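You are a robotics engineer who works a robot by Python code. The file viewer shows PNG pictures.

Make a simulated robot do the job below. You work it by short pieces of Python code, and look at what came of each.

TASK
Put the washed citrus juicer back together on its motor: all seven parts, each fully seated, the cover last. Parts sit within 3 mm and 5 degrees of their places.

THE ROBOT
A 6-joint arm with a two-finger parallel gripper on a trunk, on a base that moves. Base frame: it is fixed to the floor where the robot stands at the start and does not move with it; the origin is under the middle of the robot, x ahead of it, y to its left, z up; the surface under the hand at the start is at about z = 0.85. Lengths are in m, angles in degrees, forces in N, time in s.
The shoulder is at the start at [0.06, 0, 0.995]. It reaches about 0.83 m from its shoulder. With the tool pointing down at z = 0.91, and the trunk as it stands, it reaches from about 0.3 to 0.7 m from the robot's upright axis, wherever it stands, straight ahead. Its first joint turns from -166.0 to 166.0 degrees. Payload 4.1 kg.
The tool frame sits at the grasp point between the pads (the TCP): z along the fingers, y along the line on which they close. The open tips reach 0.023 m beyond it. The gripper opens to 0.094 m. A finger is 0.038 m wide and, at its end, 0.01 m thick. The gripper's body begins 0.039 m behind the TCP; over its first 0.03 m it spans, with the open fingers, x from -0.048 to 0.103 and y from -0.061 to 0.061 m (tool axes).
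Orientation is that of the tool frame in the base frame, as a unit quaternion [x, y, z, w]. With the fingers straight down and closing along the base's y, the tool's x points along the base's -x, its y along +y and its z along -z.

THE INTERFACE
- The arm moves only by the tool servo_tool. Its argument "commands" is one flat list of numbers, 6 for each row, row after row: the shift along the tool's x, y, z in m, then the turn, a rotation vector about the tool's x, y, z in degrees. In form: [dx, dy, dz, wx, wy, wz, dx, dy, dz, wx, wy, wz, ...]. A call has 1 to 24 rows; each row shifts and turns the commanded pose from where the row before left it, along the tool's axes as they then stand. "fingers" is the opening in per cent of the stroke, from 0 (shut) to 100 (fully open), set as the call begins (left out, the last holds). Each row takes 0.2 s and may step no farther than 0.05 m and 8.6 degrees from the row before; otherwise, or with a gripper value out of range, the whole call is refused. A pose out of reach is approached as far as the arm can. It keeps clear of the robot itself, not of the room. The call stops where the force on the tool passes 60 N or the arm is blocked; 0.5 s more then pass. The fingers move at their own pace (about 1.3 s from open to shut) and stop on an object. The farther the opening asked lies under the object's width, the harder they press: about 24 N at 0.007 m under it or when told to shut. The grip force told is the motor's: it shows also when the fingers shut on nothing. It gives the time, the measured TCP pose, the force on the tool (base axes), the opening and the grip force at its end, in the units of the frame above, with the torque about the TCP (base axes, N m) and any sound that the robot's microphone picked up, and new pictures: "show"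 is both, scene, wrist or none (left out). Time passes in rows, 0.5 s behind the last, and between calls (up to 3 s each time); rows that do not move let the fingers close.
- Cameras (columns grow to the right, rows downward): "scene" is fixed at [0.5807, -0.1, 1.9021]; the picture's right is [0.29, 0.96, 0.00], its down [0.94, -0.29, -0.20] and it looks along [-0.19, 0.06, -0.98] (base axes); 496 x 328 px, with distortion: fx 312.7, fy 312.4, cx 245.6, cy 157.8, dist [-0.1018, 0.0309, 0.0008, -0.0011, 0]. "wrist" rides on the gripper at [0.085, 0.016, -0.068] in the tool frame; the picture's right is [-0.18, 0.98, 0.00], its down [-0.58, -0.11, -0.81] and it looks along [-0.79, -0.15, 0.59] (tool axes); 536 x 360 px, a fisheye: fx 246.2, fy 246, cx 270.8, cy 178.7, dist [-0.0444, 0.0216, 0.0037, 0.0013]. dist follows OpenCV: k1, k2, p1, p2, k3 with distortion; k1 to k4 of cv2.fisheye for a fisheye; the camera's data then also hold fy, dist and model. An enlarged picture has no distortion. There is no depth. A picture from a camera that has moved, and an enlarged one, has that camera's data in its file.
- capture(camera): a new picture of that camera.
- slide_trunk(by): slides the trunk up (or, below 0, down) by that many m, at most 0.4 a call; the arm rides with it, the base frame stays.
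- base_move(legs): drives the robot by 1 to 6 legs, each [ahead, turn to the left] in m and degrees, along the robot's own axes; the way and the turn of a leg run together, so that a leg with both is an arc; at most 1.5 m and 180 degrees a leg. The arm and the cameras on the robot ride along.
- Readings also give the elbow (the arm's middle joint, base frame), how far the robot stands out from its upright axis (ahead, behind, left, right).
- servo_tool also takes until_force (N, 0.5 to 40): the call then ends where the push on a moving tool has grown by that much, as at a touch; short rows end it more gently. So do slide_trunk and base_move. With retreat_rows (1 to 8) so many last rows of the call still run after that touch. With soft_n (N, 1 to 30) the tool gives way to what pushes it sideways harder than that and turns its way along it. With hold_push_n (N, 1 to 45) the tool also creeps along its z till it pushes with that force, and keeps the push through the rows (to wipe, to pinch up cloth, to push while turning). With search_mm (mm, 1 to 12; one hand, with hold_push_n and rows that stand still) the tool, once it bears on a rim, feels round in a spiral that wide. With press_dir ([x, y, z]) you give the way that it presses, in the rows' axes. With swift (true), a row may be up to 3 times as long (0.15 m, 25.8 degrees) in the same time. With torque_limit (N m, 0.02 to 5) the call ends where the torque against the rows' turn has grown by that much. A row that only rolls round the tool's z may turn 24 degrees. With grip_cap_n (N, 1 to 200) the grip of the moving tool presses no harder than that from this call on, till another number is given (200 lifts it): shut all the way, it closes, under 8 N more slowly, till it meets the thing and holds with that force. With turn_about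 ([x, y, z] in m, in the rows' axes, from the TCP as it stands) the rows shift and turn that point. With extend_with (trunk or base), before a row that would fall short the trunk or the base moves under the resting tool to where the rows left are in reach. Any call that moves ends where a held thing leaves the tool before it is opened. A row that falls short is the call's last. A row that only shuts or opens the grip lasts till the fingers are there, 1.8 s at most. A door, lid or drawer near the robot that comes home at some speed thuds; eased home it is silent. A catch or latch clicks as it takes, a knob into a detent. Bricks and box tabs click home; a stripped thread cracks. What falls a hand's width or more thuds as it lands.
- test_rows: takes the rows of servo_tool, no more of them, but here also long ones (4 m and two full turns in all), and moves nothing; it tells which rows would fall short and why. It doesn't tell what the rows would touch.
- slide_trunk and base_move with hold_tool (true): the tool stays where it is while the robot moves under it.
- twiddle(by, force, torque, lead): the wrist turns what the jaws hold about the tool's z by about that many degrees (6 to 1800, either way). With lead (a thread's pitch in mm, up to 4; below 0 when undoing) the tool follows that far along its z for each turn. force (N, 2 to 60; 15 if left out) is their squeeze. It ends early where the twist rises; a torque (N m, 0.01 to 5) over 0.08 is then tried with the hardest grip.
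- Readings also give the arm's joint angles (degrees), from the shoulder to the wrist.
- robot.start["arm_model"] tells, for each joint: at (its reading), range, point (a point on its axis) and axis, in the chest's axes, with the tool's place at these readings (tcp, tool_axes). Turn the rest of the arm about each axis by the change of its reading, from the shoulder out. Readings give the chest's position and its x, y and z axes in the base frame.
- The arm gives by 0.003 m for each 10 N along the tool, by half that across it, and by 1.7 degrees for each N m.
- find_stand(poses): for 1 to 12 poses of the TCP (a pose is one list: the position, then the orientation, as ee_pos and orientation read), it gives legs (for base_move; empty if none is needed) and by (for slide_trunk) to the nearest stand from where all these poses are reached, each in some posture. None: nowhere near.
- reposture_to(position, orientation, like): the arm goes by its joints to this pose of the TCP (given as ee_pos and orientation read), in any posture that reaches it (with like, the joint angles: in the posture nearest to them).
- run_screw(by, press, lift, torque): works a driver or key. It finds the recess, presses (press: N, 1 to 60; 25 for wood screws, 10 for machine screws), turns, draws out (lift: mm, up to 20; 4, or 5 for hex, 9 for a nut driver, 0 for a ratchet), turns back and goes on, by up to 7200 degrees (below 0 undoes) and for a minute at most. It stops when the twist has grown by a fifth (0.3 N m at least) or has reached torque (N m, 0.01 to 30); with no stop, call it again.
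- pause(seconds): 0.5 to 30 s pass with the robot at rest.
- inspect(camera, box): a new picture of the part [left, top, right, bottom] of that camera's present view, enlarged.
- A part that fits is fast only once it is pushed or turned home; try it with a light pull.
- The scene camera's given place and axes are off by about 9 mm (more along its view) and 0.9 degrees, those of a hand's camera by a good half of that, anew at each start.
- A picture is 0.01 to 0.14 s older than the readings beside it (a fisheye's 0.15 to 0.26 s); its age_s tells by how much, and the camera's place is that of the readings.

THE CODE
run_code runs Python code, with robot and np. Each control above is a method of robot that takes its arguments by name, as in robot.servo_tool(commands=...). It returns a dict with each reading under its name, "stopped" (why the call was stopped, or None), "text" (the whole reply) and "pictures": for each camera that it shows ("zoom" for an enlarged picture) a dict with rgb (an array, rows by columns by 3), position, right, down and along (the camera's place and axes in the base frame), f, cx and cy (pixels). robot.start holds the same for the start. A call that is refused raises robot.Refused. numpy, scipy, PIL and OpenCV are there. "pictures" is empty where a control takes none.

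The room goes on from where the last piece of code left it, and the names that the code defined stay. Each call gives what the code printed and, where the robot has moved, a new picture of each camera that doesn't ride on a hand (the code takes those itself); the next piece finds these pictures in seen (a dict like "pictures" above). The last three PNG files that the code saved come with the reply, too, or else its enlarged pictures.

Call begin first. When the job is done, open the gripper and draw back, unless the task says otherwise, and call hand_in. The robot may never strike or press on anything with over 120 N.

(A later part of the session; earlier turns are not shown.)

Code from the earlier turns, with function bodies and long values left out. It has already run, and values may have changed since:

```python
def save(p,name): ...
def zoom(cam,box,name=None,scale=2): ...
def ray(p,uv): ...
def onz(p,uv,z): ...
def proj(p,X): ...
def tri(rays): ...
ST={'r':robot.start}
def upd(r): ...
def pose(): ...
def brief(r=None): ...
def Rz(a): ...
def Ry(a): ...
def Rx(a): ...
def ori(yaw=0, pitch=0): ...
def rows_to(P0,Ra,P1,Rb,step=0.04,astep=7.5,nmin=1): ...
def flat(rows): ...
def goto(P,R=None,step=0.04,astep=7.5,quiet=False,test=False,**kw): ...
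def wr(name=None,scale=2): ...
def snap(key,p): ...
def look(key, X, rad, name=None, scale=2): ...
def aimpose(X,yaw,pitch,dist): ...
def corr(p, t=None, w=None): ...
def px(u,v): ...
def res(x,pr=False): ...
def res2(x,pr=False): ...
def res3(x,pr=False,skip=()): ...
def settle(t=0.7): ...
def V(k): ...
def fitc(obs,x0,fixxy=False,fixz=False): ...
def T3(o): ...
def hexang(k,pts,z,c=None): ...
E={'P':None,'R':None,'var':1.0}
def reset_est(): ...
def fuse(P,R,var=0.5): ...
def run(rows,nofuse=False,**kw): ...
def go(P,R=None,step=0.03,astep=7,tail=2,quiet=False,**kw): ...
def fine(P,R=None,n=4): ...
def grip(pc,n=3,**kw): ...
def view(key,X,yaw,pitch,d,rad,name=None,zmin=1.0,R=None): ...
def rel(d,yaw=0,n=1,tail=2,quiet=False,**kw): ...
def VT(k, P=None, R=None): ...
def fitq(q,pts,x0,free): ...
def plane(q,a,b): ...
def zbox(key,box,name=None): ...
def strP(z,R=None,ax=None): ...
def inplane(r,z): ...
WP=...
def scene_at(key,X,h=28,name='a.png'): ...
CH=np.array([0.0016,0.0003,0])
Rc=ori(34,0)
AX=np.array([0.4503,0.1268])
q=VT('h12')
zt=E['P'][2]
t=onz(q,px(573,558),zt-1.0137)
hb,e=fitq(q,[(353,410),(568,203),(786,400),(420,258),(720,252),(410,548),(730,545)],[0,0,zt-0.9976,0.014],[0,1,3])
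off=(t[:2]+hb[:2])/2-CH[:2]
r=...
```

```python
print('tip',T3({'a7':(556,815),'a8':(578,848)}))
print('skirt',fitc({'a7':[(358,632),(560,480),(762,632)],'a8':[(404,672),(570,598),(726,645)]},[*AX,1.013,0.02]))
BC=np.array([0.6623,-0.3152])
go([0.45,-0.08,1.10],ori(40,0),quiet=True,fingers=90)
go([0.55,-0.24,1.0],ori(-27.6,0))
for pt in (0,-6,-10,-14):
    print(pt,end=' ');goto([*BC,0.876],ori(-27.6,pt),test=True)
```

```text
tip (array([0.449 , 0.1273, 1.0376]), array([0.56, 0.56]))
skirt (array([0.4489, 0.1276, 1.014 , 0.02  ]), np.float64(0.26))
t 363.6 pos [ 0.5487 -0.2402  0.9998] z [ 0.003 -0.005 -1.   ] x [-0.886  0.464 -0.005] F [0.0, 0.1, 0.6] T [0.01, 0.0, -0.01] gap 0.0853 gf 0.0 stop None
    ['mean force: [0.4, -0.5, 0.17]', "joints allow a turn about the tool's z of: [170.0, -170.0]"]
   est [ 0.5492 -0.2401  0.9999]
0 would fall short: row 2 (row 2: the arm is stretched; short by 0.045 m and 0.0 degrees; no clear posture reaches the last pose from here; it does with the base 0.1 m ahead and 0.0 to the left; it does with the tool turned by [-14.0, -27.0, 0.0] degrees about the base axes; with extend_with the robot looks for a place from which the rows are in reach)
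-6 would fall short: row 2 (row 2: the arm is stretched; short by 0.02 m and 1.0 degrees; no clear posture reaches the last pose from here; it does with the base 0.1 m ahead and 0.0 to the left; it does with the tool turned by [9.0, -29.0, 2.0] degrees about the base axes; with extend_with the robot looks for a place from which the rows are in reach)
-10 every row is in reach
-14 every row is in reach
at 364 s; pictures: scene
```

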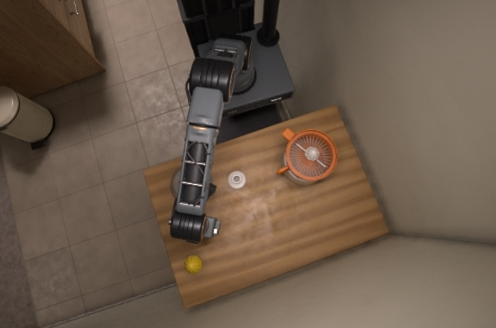

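```python
Rb=ori(-27.6,-16)
def bigP(z,c=BC): 
    # TCP such that the cone's axis passes tool point (0.005,0,0.016)
    return np.array([*(c-(Rb@[0.005,0,0.016])[:2]),z])
go(bigP(0.95)-0.03*np.array([0.886,-0.463,-0.5]),Rb,quiet=True)
go(bigP(0.94),Rb,step=0.015)
fine(bigP(0.935),Rb)
settle(0.5);snap('g15',wr('a.png'));look('g15_z',[*BC,0.875],0.05,'b.png');print(ST['r']['joint angles'])
```

```text
t 365.9 pos [ 0.6632 -0.3154  0.9411] z [ 0.24  -0.126 -0.962] x [-0.852  0.447 -0.271] F [0.4, 0.9, 0.3] T [0.0, -0.01, 0.02] gap 0.0853 gf 0.0 stop None
    ['mean force: [0.01, -0.21, -0.27]', "joints allow a turn about the tool's z of: [170.0, -170.0]"]
   est [ 0.6629 -0.3154  0.9405]
t 368.6 pos [ 0.6625 -0.3159  0.9348] z [ 0.242 -0.129 -0.962] x [-0.852  0.447 -0.274] F [-0.2, -0.3, 1.3] T [-0.01, 0.03, 0.01] gap 0.0853 gf 0.1 stop None
    ["joints allow a turn about the tool's z of: [170.0, -170.0]"]
   est [ 0.6627 -0.3154  0.935 ]
[27.7, 62.2, 0.0, 34.5, -0.1, 67.4, 0.1]
at 369 s; pictures: scene, a.png, b.png
```

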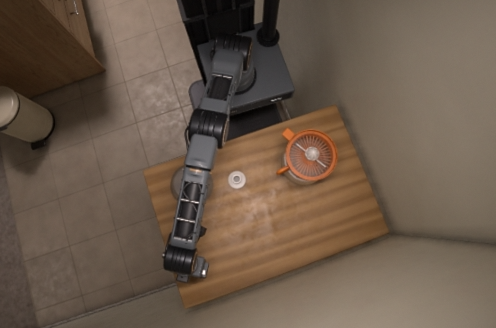

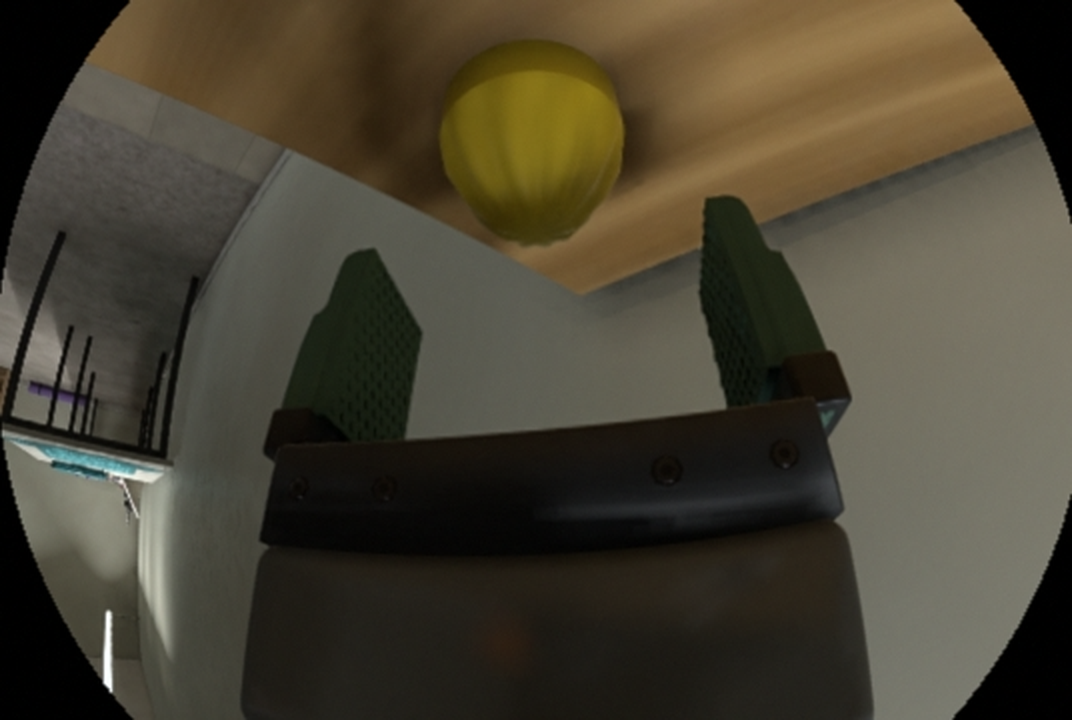

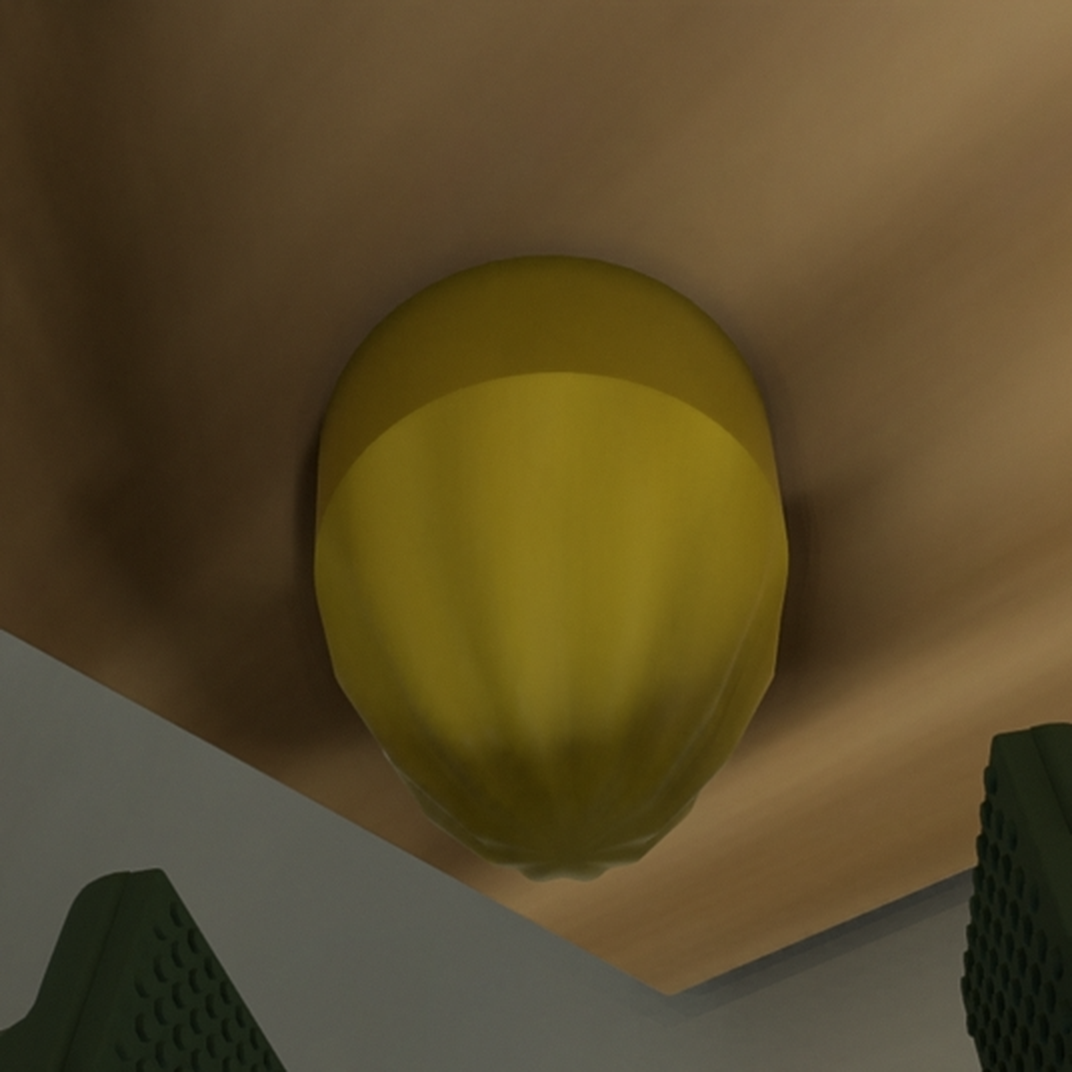

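```python
q=VT('g15_z',E['P'],E['R'])
c,e=fitq(q,[(314,565),(552,372),(789,565),(390,428),(720,424)],[*BC,0.8665,0.029],[0,1,3]);print(c,e)
r=go(bigP(0.879,c[:2]),Rb,step=0.004,until_force=2.5)
if not r['stopped']:
    wr('a.png')
    grip(0,n=4);settle(0.5);brief();ZB=pose()[0][2];Rbg=pose()[1]
    zbox('h14',[190,60,355,225],'b.png')
    rel([0,0,0.03],n=6);settle(0.5)
    zbox('h15',[190,60,355,225],'c.png')
```

```text
[ 0.6639 -0.3171  0.8665  0.0291] 0.05
t 372.7 pos [ 0.6636 -0.3171  0.8792] z [ 0.242 -0.129 -0.962] x [-0.852  0.447 -0.274] F [0.3, -0.6, 0.5] T [0.01, 0.0, -0.01] gap 0.0853 gf 0.0 stop None
    ['mean force: [0.15, -0.16, 0.21]', "joints allow a turn about the tool's z of: [170.0, -170.0]"]
   est [ 0.664  -0.3172  0.8791]
t 374.5 pos [ 0.6635 -0.3181  0.8779] z [ 0.248 -0.127 -0.96 ] x [-0.854  0.439 -0.279] F [-0.1, 0.2, 0.1] T [0.02, 0.02, -0.01] gap 0.0593 gf 24.4 stop None
    ['mean force: [-0.01, 0.22, 0.08]', "joints allow a turn about the tool's z of: [170.0, -170.0]"]
t 375.0 pos [ 0.6635 -0.3181  0.8779] z [ 0.248 -0.127 -0.96 ] x [-0.854  0.439 -0.279] F [-0.2, -0.5, 0.0] T [-0.01, 0.02, 0.0] gap 0.0593 gf 24.1 stop None
    ['mean force: [0.21, 0.1, 0.29]']
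t 376.7 pos [ 0.6634 -0.3178  0.908 ] z [ 0.248 -0.127 -0.96 ] x [-0.854  0.439 -0.279] F [0.1, 0.2, 0.0] T [-0.02, -0.01, -0.01] gap 0.0593 gf 23.7 stop None
    ['mean force: [0.0, 0.16, -0.17]', "joints allow a turn about the tool's z of: [170.0, -170.0]"]
at 377 s; pictures: scene, a.png, b.png, c.png
```

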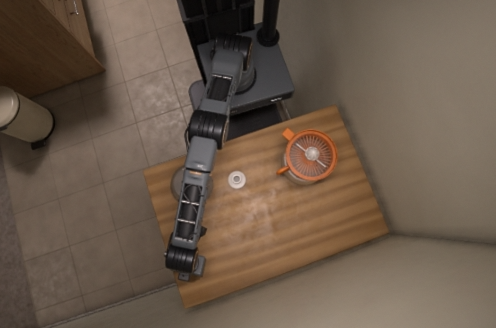

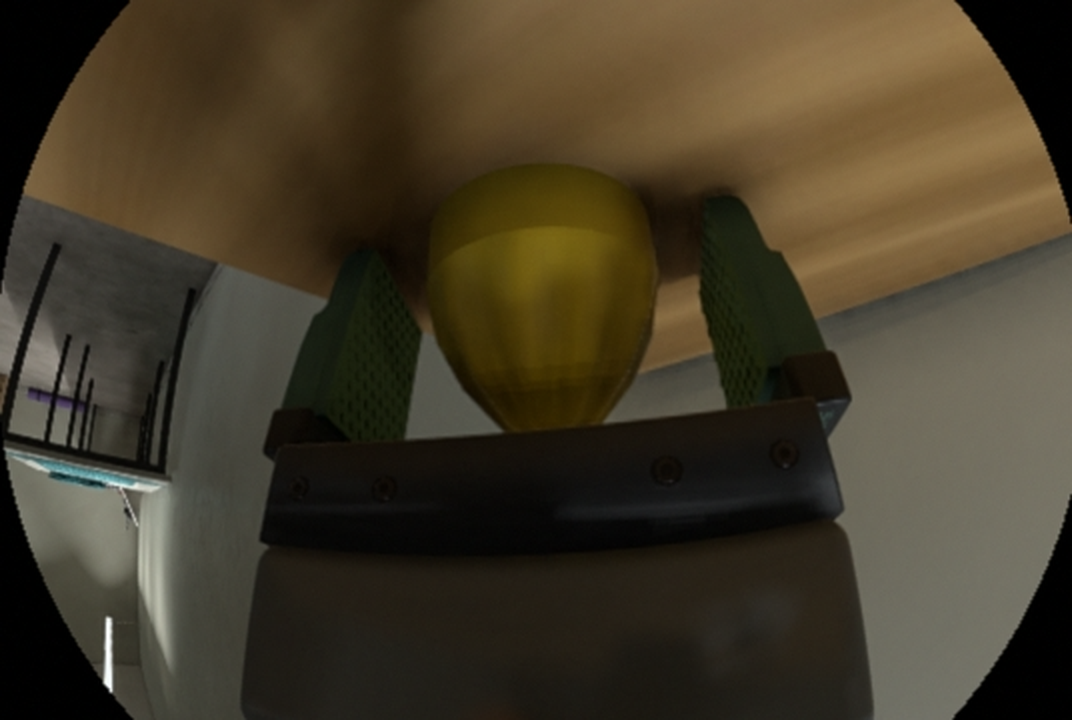

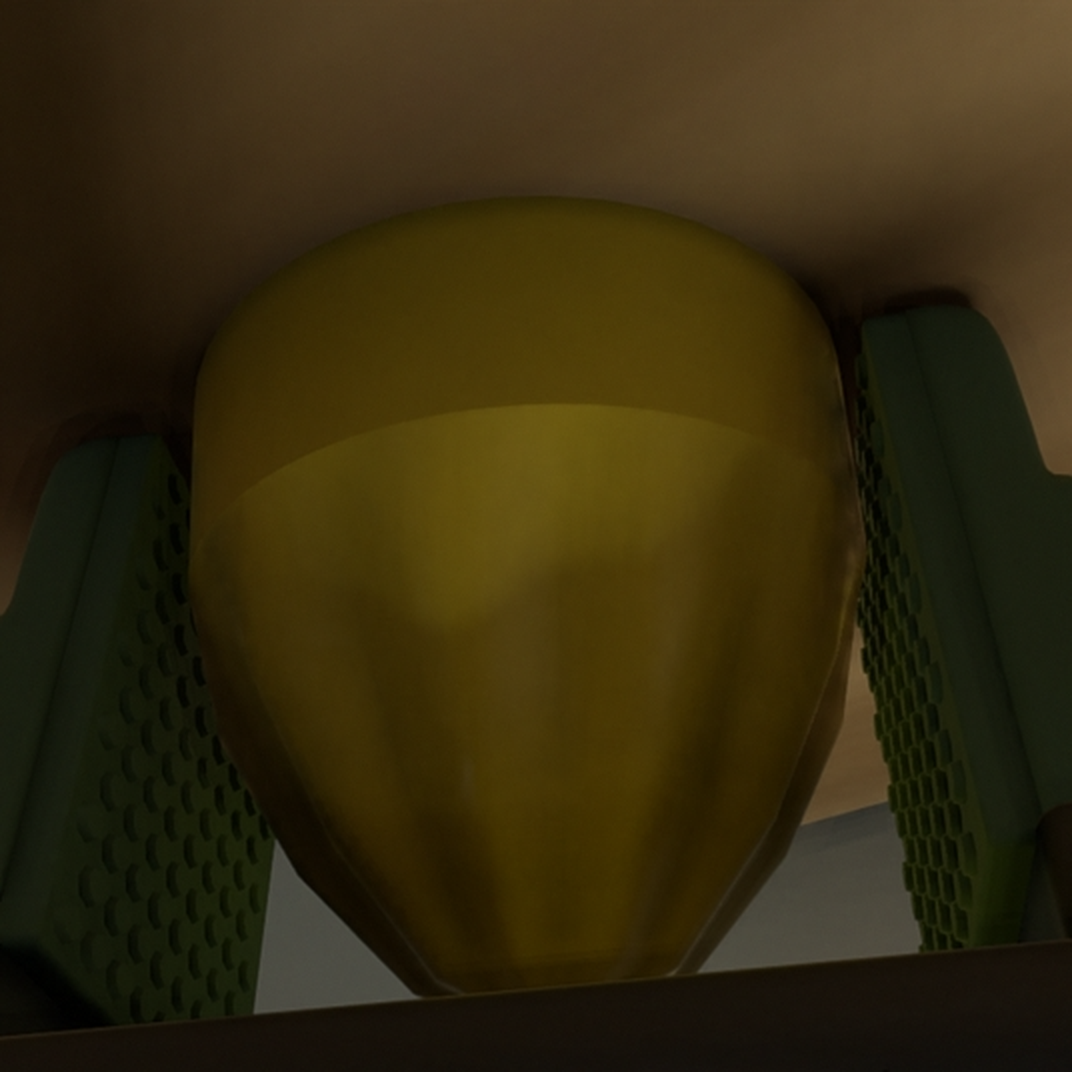

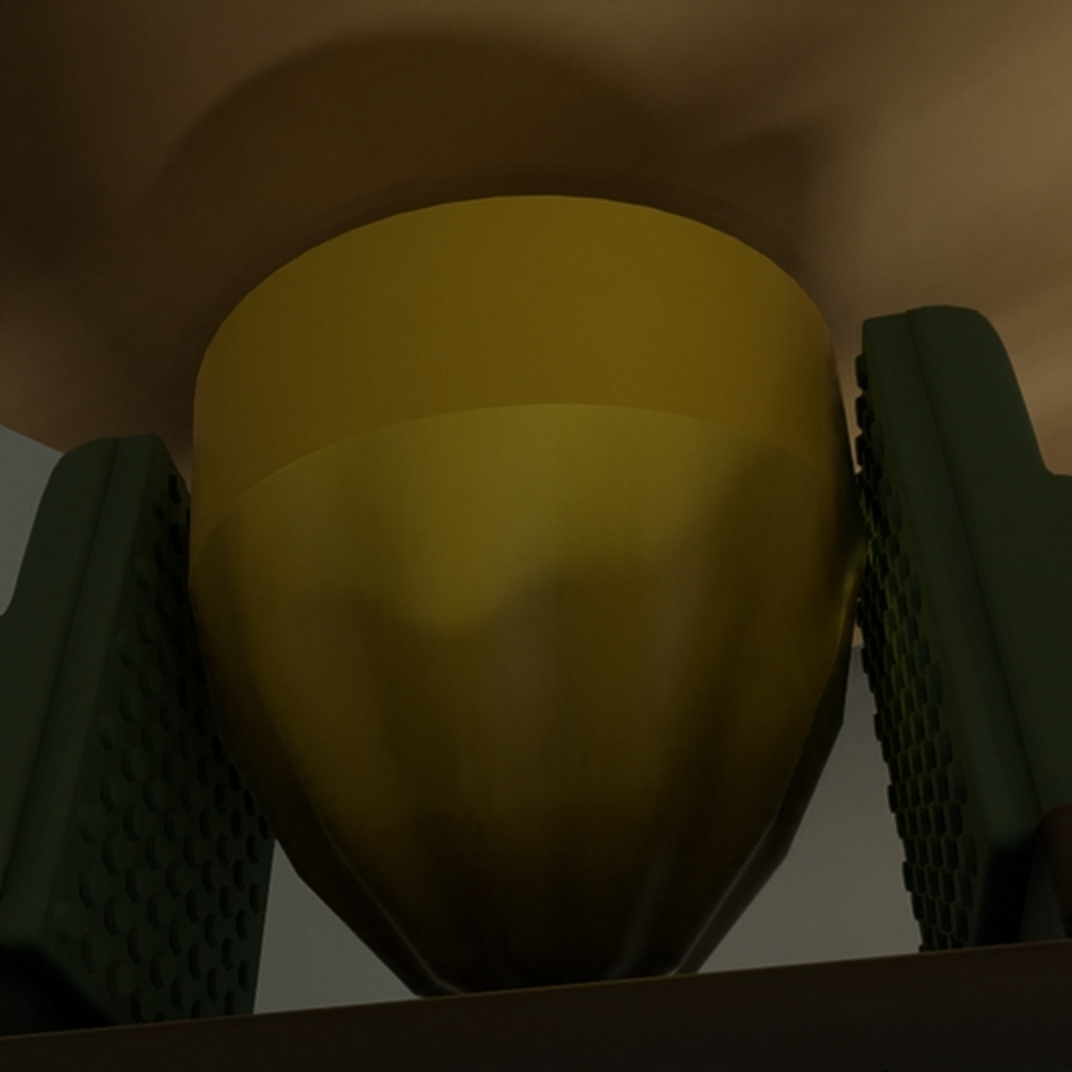

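```python
go([0.655,-0.305,0.96],step=0.015,quiet=True)
Rb2=Rz(10)@Rbg
go([0.60,-0.17,0.96],Rb2,step=0.02)
go([0.60,-0.17,0.888],Rb2,step=0.012)
r=rel([0,0,-0.016],n=10,until_force=2.5)
settle(0.5);brief()
if r['stopped']:
    grip(92,n=4);reset_est()
    go([*E['P'][:2],0.96],step=0.012)
    BC2=np.array([0.5997,-0.1698])
    go([*BC2,0.96],ori(-10.5,0))
    fine([*BC2,0.94],ori(-10.5,0))
    settle(0.5);snap('g16',wr('a.png'));look('g16_z',[*BC2,0.875],0.05,'b.png')
```

```text
t 380.7 pos [ 0.6011 -0.1701  0.96  ] z [ 0.264 -0.083 -0.961] x [-0.916  0.292 -0.276] F [-0.4, 0.4, -0.9] T [-0.01, -0.02, -0.02] gap 0.0593 gf 23.9 stop None
    ['mean force: [-0.14, 0.49, 0.07]', "joints allow a turn about the tool's z of: [170.0, -170.0]"]
   est [ 0.6006 -0.1701  0.96  ]
t 382.6 pos [ 0.5998 -0.1701  0.8877] z [ 0.27  -0.082 -0.959] x [-0.918  0.28  -0.282] F [-0.9, 0.1, -0.2] T [-0.03, -0.03, 0.0] gap 0.0593 gf 23.8 stop None
    ['mean force: [0.1, 0.26, -0.37]', "joints allow a turn about the tool's z of: [170.0, -170.0]"]
   est [ 0.5999 -0.1701  0.8878]
t 384.7 pos [ 0.5992 -0.1695  0.8788] z [ 0.27  -0.082 -0.959] x [-0.918  0.28  -0.282] F [0.4, 0.3, -0.3] T [-0.03, 0.01, -0.01] gap 0.0593 gf 23.9 stop stopped in row 8: the force on the tool changed by as much as was asked; the commanded pose now lies on the row's line, as far along as the tool got
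    ["joints allow a turn about the tool's z of: [170.0, -170.0]", "stopped in row 8: the force on the tool changed by as much as was asked; the commanded pose now lies on the row's line, as far along as the tool got"]
t 385.2 pos [ 0.5992 -0.1695  0.8788] z [ 0.27  -0.082 -0.959] x [-0.918  0.28  -0.282] F [0.4, 0.2, 0.4] T [-0.01, 0.0, 0.0] gap 0.0593 gf 23.5 stop None
    ['mean force: [-0.07, 0.01, 0.15]']
t 386.8 pos [ 0.5992 -0.1695  0.8787] z [ 0.27  -0.082 -0.959] x [-0.918  0.28  -0.282] F [1.6, -0.2, 1.0] T [0.03, -0.01, 0.0] gap 0.0867 gf 0.1 stop None
    ['mean force: [0.08, -0.14, 0.02]', "joints allow a turn about the tool's z of: [170.0, -170.0]"]
t 388.7 pos [ 0.5995 -0.1716  0.9594] z [ 0.272 -0.083 -0.959] x [-0.917  0.282 -0.284] F [0.1, 0.1, -0.2] T [0.01, -0.01, 0.0] gap 0.0867 gf 0.0 stop None
    ['mean force: [0.09, 0.33, 0.34]', "joints allow a turn about the tool's z of: [170.0, -170.0]"]
   est [ 0.5994 -0.1708  0.9596]
t 389.9 pos [ 0.6009 -0.172   0.9593] z [-0.008  0.005 -1.   ] x [-0.983  0.181  0.008] F [-0.1, -0.5, 0.3] T [-0.01, 0.0, -0.01] gap 0.0867 gf 0.0 stop None
    ['mean force: [-0.19, 0.07, 0.27]', "joints allow a turn about the tool's z of: [180.0, -160.0]"]
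   est [ 0.6002 -0.1708  0.9597]
t 392.7 pos [ 0.5995 -0.1697  0.9398] z [-0.001 -0.006 -1.   ] x [-0.983  0.183 -0.001] F [-0.4, -0.4, 1.1] T [0.03, 0.0, 0.04] gap 0.0867 gf 0.0 stop None
    ["joints allow a turn about the tool's z of: [180.0, -160.0]"]
   est [ 0.5997 -0.1698  0.94  ]
at 393 s; pictures: scene, a.png, b.png
```

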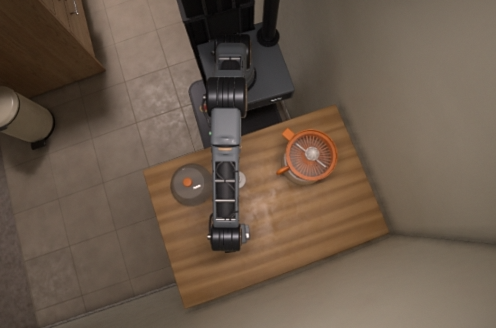

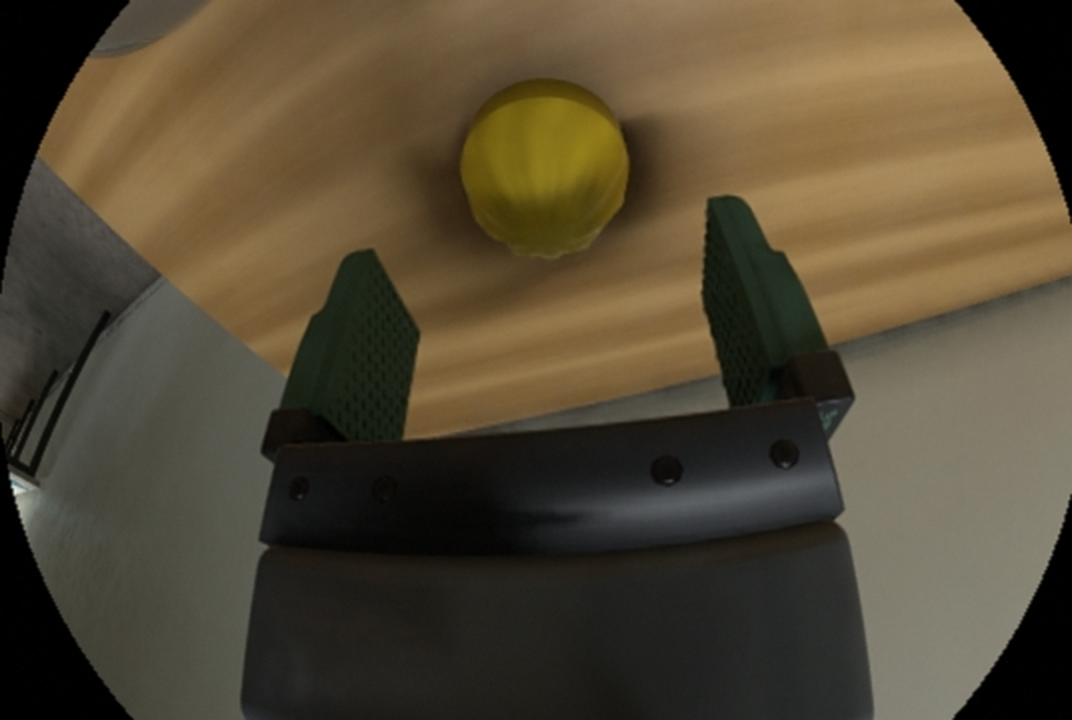

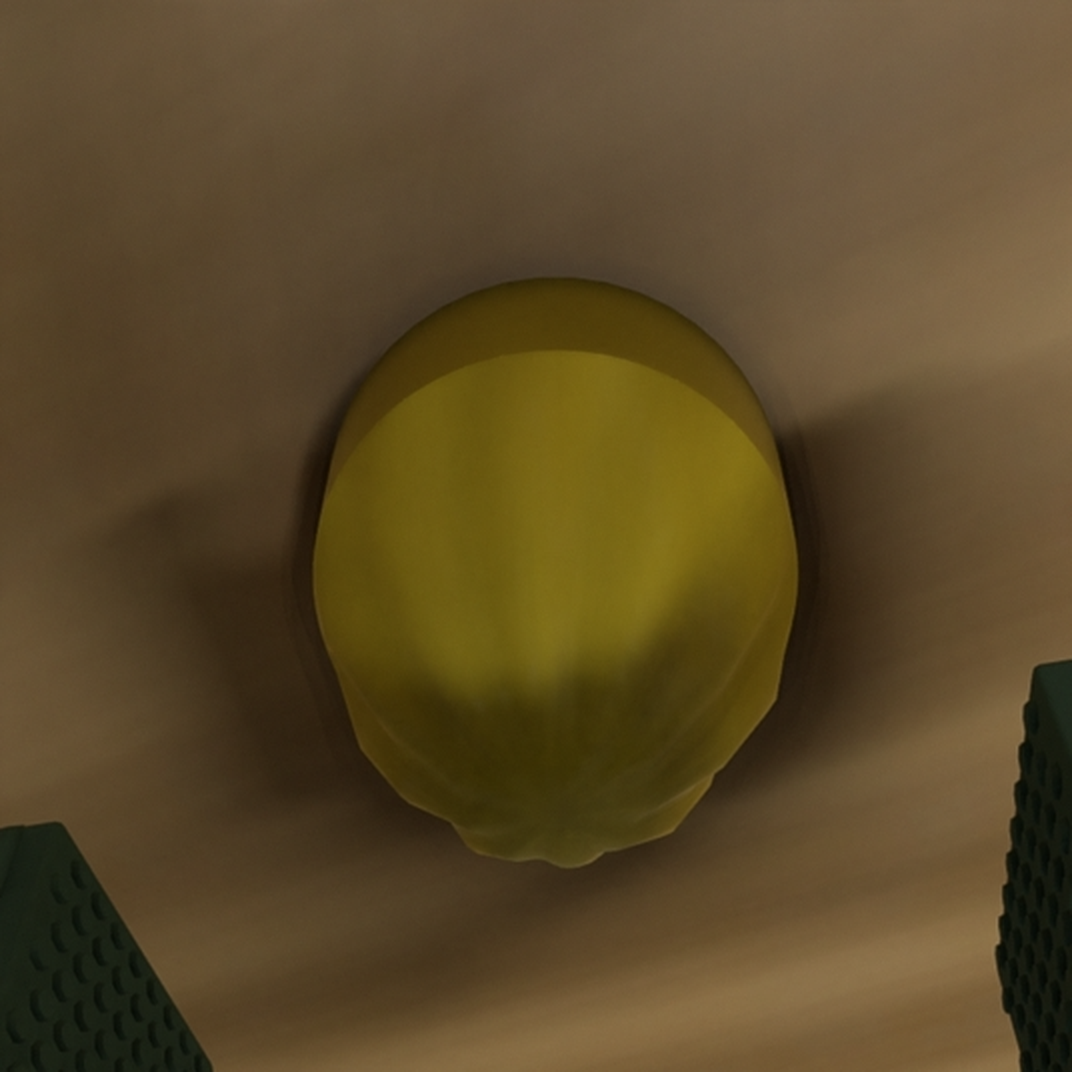

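```python
q=VT('g16_z')
c,e=fitq(q,[(313,575),(555,350),(798,570),(390,408),(720,408)],[0,0,0.94-0.8665,0.029],[0,1,3]);print(c,e)
d=E['R']@np.array([c[0]-0.0003,c[1],0]);print(d)
r=go([*(E['P'][:2]+d[:2]),0.8745],ori(-10.5,0),step=0.004,until_force=2.5)
if not r['stopped']:
    grip(0,n=4);settle(0.5);brief();ZB=(pose()[0][2]+E['P'][2])/2
    rel([0,0,0.04],n=6);settle(0.5)
    zbox('h16',[190,60,355,225],'b.png')
    go([0.58,-0.15,1.02],step=0.02,quiet=True)
    for a,b in WP:
        r=go(a,b,step=0.02,astep=5,tail=0,quiet=True)
        if r['stopped']: break
    settle(0.7);brief()
    P,R=pose();scene_at('u1',P+R@[0,0,0.026],h=34,name='c.png')
```

```text
[0.0011 0.0001 0.0735 0.029 ] 0.08
[-0.0007  0.0003 -0.    ]
t 397.2 pos [ 0.5983 -0.1714  0.8752] z [ 0.     0.004 -1.   ] x [-0.983  0.183  0.   ] F [0.2, -0.4, 0.0] T [0.02, 0.02, 0.01] gap 0.0867 gf 0.0 stop None
    ['mean force: [0.41, -0.04, 0.07]', "joints allow a turn about the tool's z of: [180.0, -160.0]"]
   est [ 0.5987 -0.1702  0.8748]
t 399.0 pos [ 0.5983 -0.1714  0.8751] z [ 0.     0.004 -1.   ] x [-0.983  0.183  0.   ] F [0.6, -0.7, 0.0] T [-0.01, 0.01, 0.0] gap 0.0594 gf 23.8 stop None
    ['mean force: [-0.05, 0.05, 0.22]', "joints allow a turn about the tool's z of: [180.0, -160.0]"]
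t 399.5 pos [ 0.5983 -0.1714  0.8751] z [ 0.     0.004 -1.   ] x [-0.983  0.183  0.   ] F [-0.8, 0.1, 0.5] T [0.0, 0.0, -0.01] gap 0.0594 gf 23.7 stop None
    ['mean force: [0.1, 0.31, 0.6]']
t 401.3 pos [ 0.6004 -0.1701  0.9149] z [ 0.     0.002 -1.   ] x [-0.983  0.183  0.   ] F [-0.9, 0.1, -0.8] T [-0.01, -0.01, 0.0] gap 0.0594 gf 23.8 stop None
    ['mean force: [0.02, 0.08, -0.19]', "joints allow a turn about the tool's z of: [180.0, -160.0]"]
t 413.9 pos [ 0.5214 -0.0854  1.4496] z [ 0.564 -0.098  0.82 ] x [ 0.807 -0.145 -0.573] F [-0.2, 0.6, 0.0] T [0.01, 0.0, 0.02] gap 0.0593 gf 23.7 stop None
    ['mean force: [-0.01, -0.02, -0.28]']
at 414 s; pictures: scene, b.png, c.png
```

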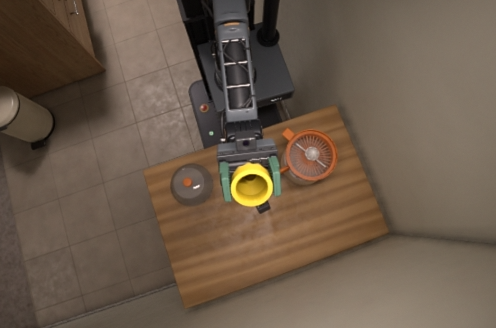

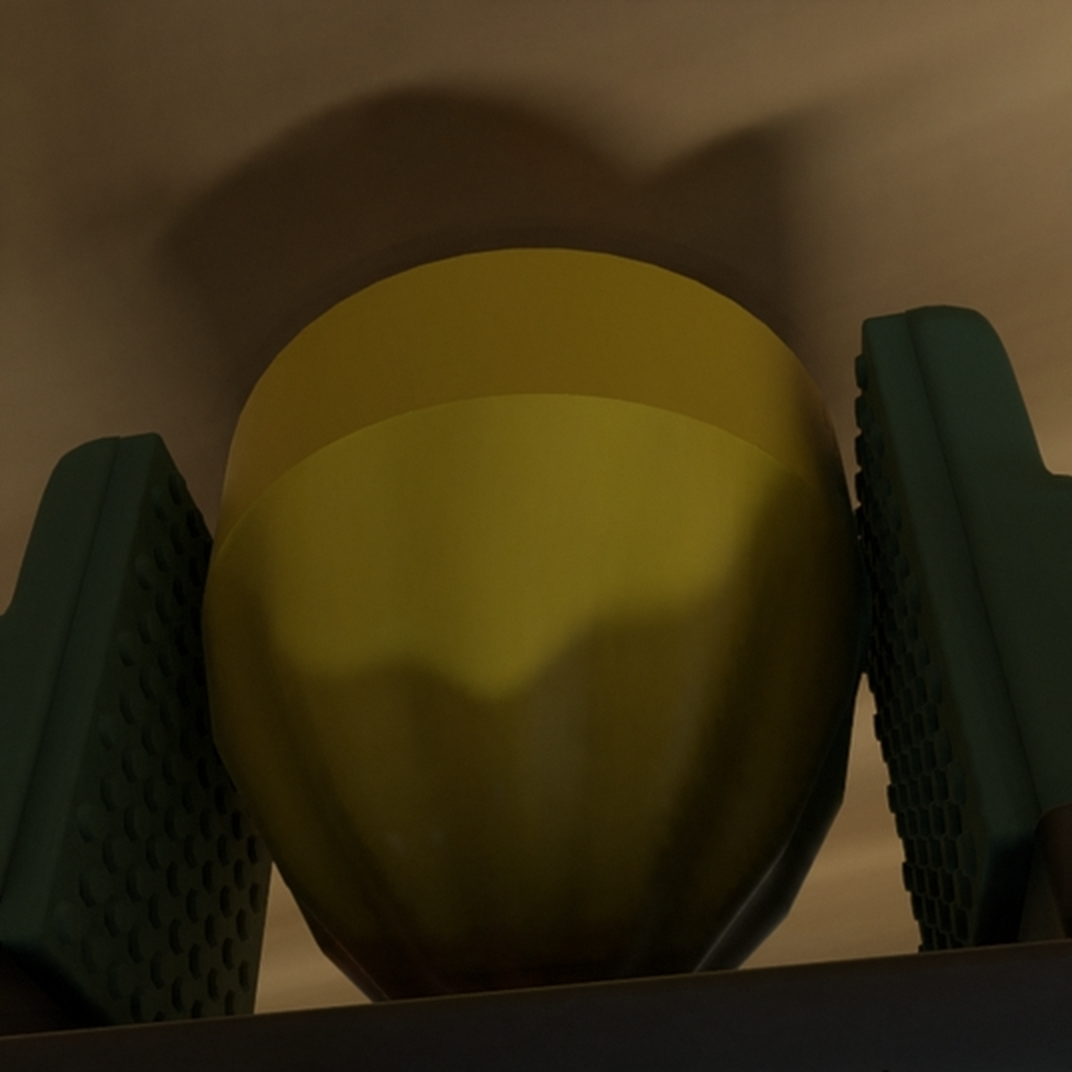

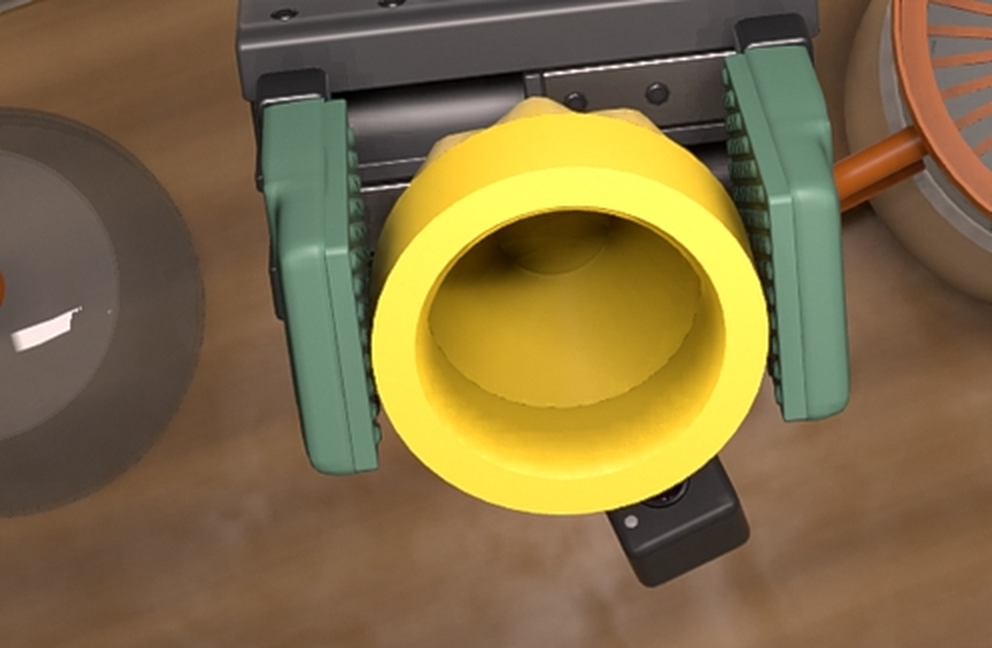

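```python
for a,b in WP[-2::-1]:
    r=go(a,b,step=0.02,astep=5,tail=0,quiet=True)
    if r['stopped']: break
cb,e=fitq(VT('h16'),[(203,620),(300,467),(540,393),(780,459),(866,590),(400,413),(680,410)],[0,0,ZB-0.8665,0.029],[0,1,3]);print(cb,e)
BH=np.array([cb[0],cb[1],0])
AX=np.array([0.4492,0.1270])
go([*(AX-(Rc@BH)[:2]),1.13],Rc,step=0.02,astep=5)
fine([*(AX-(Rc@BH)[:2]),1.10],Rc)
settle(0.5);zbox('h17',[190,60,355,225],'a.png');zbox('h18',[225,30,315,120],'b.png')
```

```text
[-0.0002  0.0001  0.0084  0.0288] 0.22
t 423.4 pos [0.4472 0.1263 1.13  ] z [ 0.002  0.001 -1.   ] x [-0.829 -0.559 -0.002] F [0.2, -0.4, -0.4] T [0.01, -0.01, -0.01] gap 0.0593 gf 24.0 stop None
    ['mean force: [0.04, 0.34, -0.52]', "joints allow a turn about the tool's z of: [180.0, -150.0]"]
   est [0.4479 0.1265 1.13  ]
t 426.0 pos [0.4488 0.1263 1.0989] z [ 0.  0. -1.] x [-0.83  -0.558 -0.   ] F [0.6, 0.4, -0.4] T [0.02, -0.01, -0.01] gap 0.0593 gf 23.9 stop None
    ["joints allow a turn about the tool's z of: [180.0, -150.0]"]
   est [0.4491 0.1268 1.1   ]
at 427 s; pictures: scene, a.png, b.png
```

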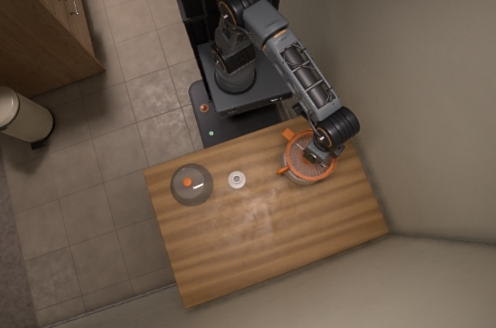

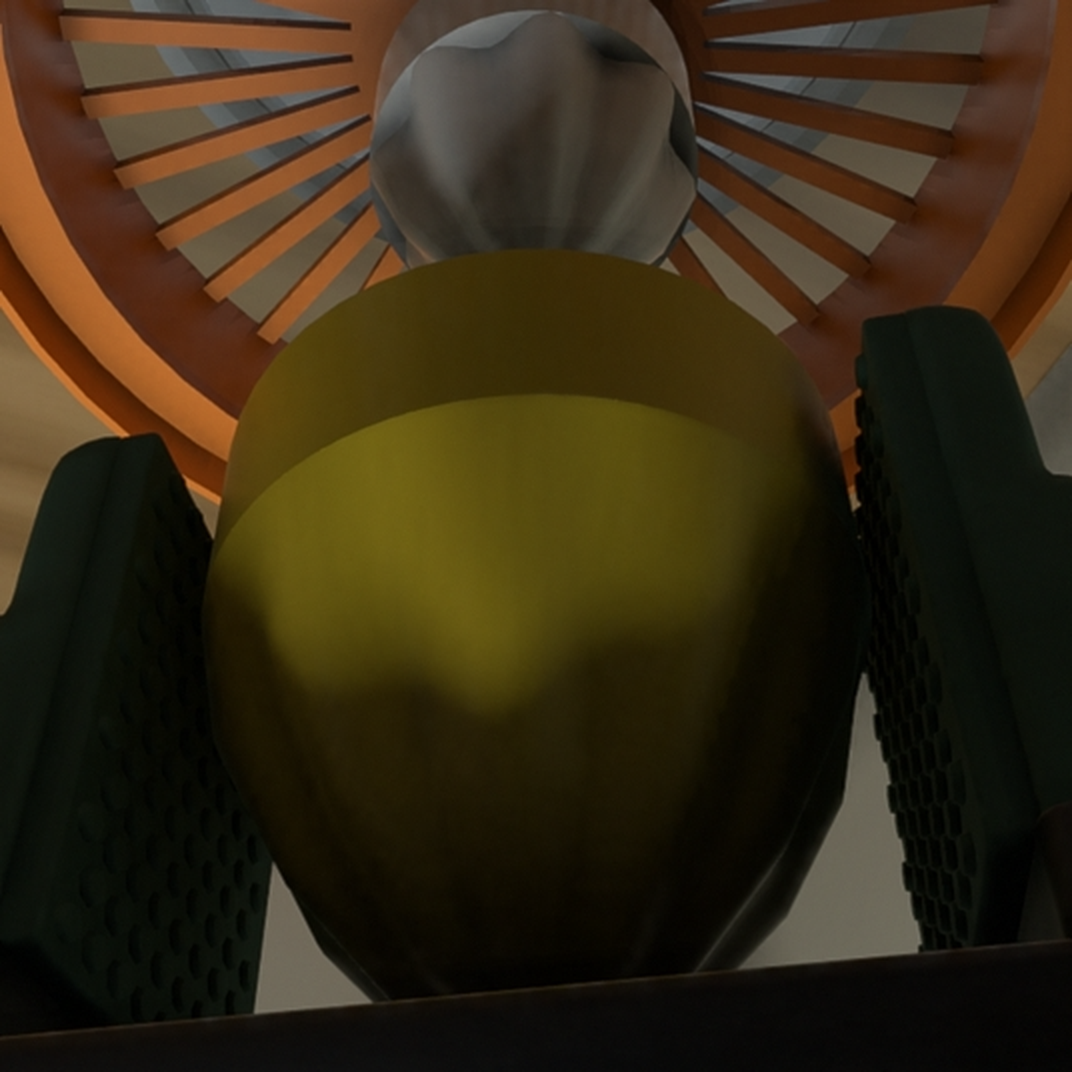

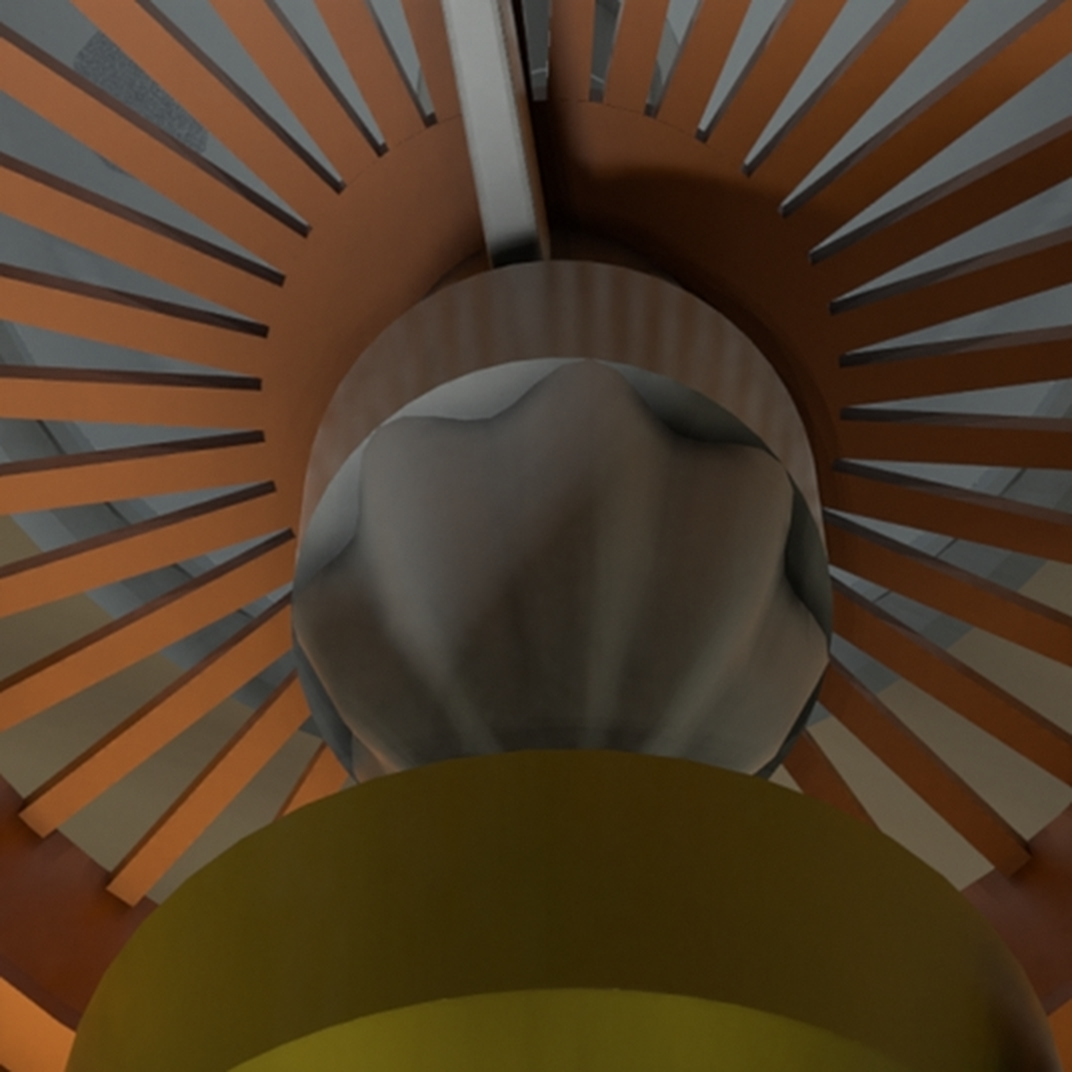

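```python
zt=E['P'][2]
sc,e=fitq(VT('h18'),[(292,620),(380,426),(563,357),(770,447),(833,620),(356,781),(770,776)],[0,0,zt-1.0137,0.02],[0,1,3]);print(sc,e)
off=sc[:2]-BH[:2];print(off)
rel(E['R']@np.array([*off,0]),quiet=True)
r=rel([0,0,1.05-E['P'][2]],n=12,until_force=3)
if not r['stopped']:
    r=rel([0,0,1.016-E['P'][2]],n=22,until_force=4)
settle(0.7);brief();zbox('h19',[190,40,355,205],'a.png');wr('b.png')
```

```text
[-0.0004  0.      0.0863  0.02  ] 0.03
[-0.0003 -0.0001]
t 430.2 pos [0.4497 0.1268 1.0492] z [ 0.  0. -1.] x [-0.83  -0.558 -0.   ] F [0.7, 0.7, 0.4] T [0.02, 0.02, -0.03] gap 0.0593 gf 23.3 stop None
    ['mean force: [0.23, 0.21, -0.35]', "joints allow a turn about the tool's z of: [180.0, -150.0]"]
t 434.7 pos [0.4495 0.1266 1.0244] z [ 0.  0. -1.] x [-0.83  -0.558 -0.   ] F [0.0, 0.8, -0.1] T [0.01, 0.02, -0.01] gap 0.0593 gf 23.9 stop stopped in row 20: the force on the tool changed by as much as was asked; the commanded pose now lies on the row's line, as far along as the tool got
    ["joints allow a turn about the tool's z of: [180.0, -150.0]", "stopped in row 20: the force on the tool changed by as much as was asked; the commanded pose now lies on the row's line, as far along as the tool got"]
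t 435.4 pos [0.4495 0.1265 1.0244] z [ 0.  0. -1.] x [-0.83  -0.558 -0.   ] F [0.5, 0.6, 0.9] T [0.01, 0.03, 0.01] gap 0.0593 gf 23.5 stop None
    ['mean force: [-0.48, 0.16, 0.53]']
at 435 s; pictures: scene, a.png, b.png
```

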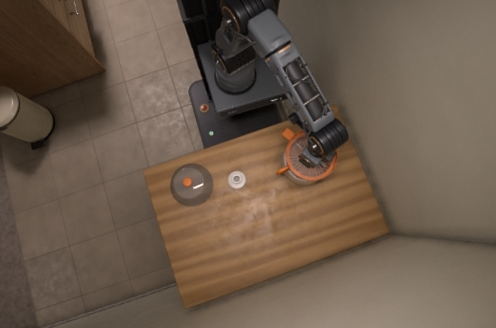

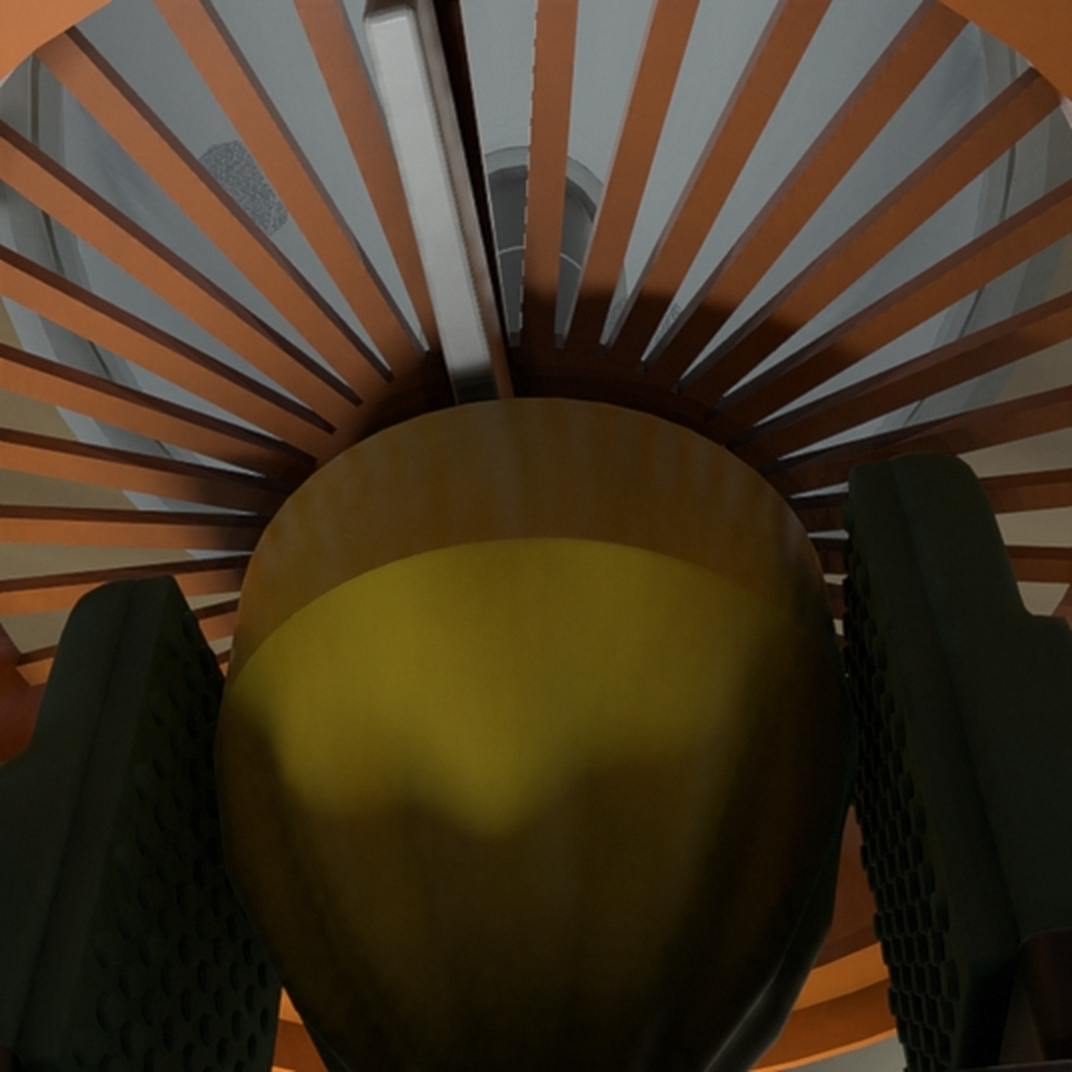

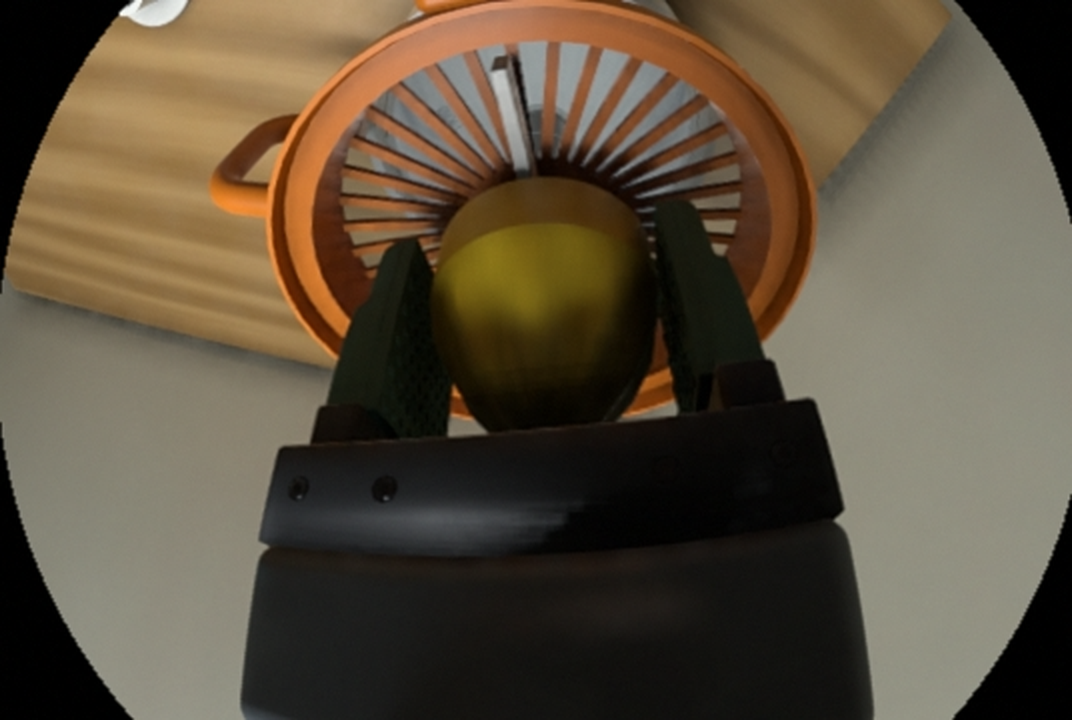

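```python
n=0
for i in range(5):
    r=rel([0,0,-0.0014],tail=3);n+=1
    if r['mean force'][2]>12: break
zbox('h20',[190,40,355,205],'a.png')
print(n)
```

```text
t 436.2 pos [0.4495 0.1266 1.0243] z [ 0.002  0.001 -1.   ] x [-0.83  -0.558 -0.002] F [0.4, 1.1, 1.9] T [-0.02, -0.04, 0.05] gap 0.0593 gf 23.9 stop None
    ['mean force: [0.55, -0.05, 2.36]', "joints allow a turn about the tool's z of: [180.0, -150.0]"]
t 437.1 pos [0.4495 0.1266 1.0243] z [ 0.003  0.003 -1.   ] x [-0.83  -0.558 -0.004] F [0.4, 0.0, 7.4] T [0.03, -0.01, 0.0] gap 0.0593 gf 23.8 stop None
    ['mean force: [0.31, -0.24, 7.15]', "joints allow a turn about the tool's z of: [180.0, -150.0]"]
t 438.0 pos [0.4496 0.1267 1.0242] z [ 0.005  0.004 -1.   ] x [-0.83  -0.558 -0.006] F [0.6, -0.6, 12.0] T [0.03, 0.04, -0.01] gap 0.0593 gf 24.1 stop None
    ['mean force: [0.36, -0.16, 11.44]', "joints allow a turn about the tool's z of: [180.0, -150.0]"]
t 438.9 pos [0.4498 0.1268 1.0242] z [ 0.005  0.004 -1.   ] x [-0.83  -0.558 -0.006] F [-0.5, 0.4, 14.3] T [0.01, 0.0, 0.02] gap 0.0593 gf 23.6 stop None
    ['mean force: [0.22, -0.24, 13.5]', "joints allow a turn about the tool's z of: [180.0, -150.0]"]
4
at 439 s; pictures: scene, a.png
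```

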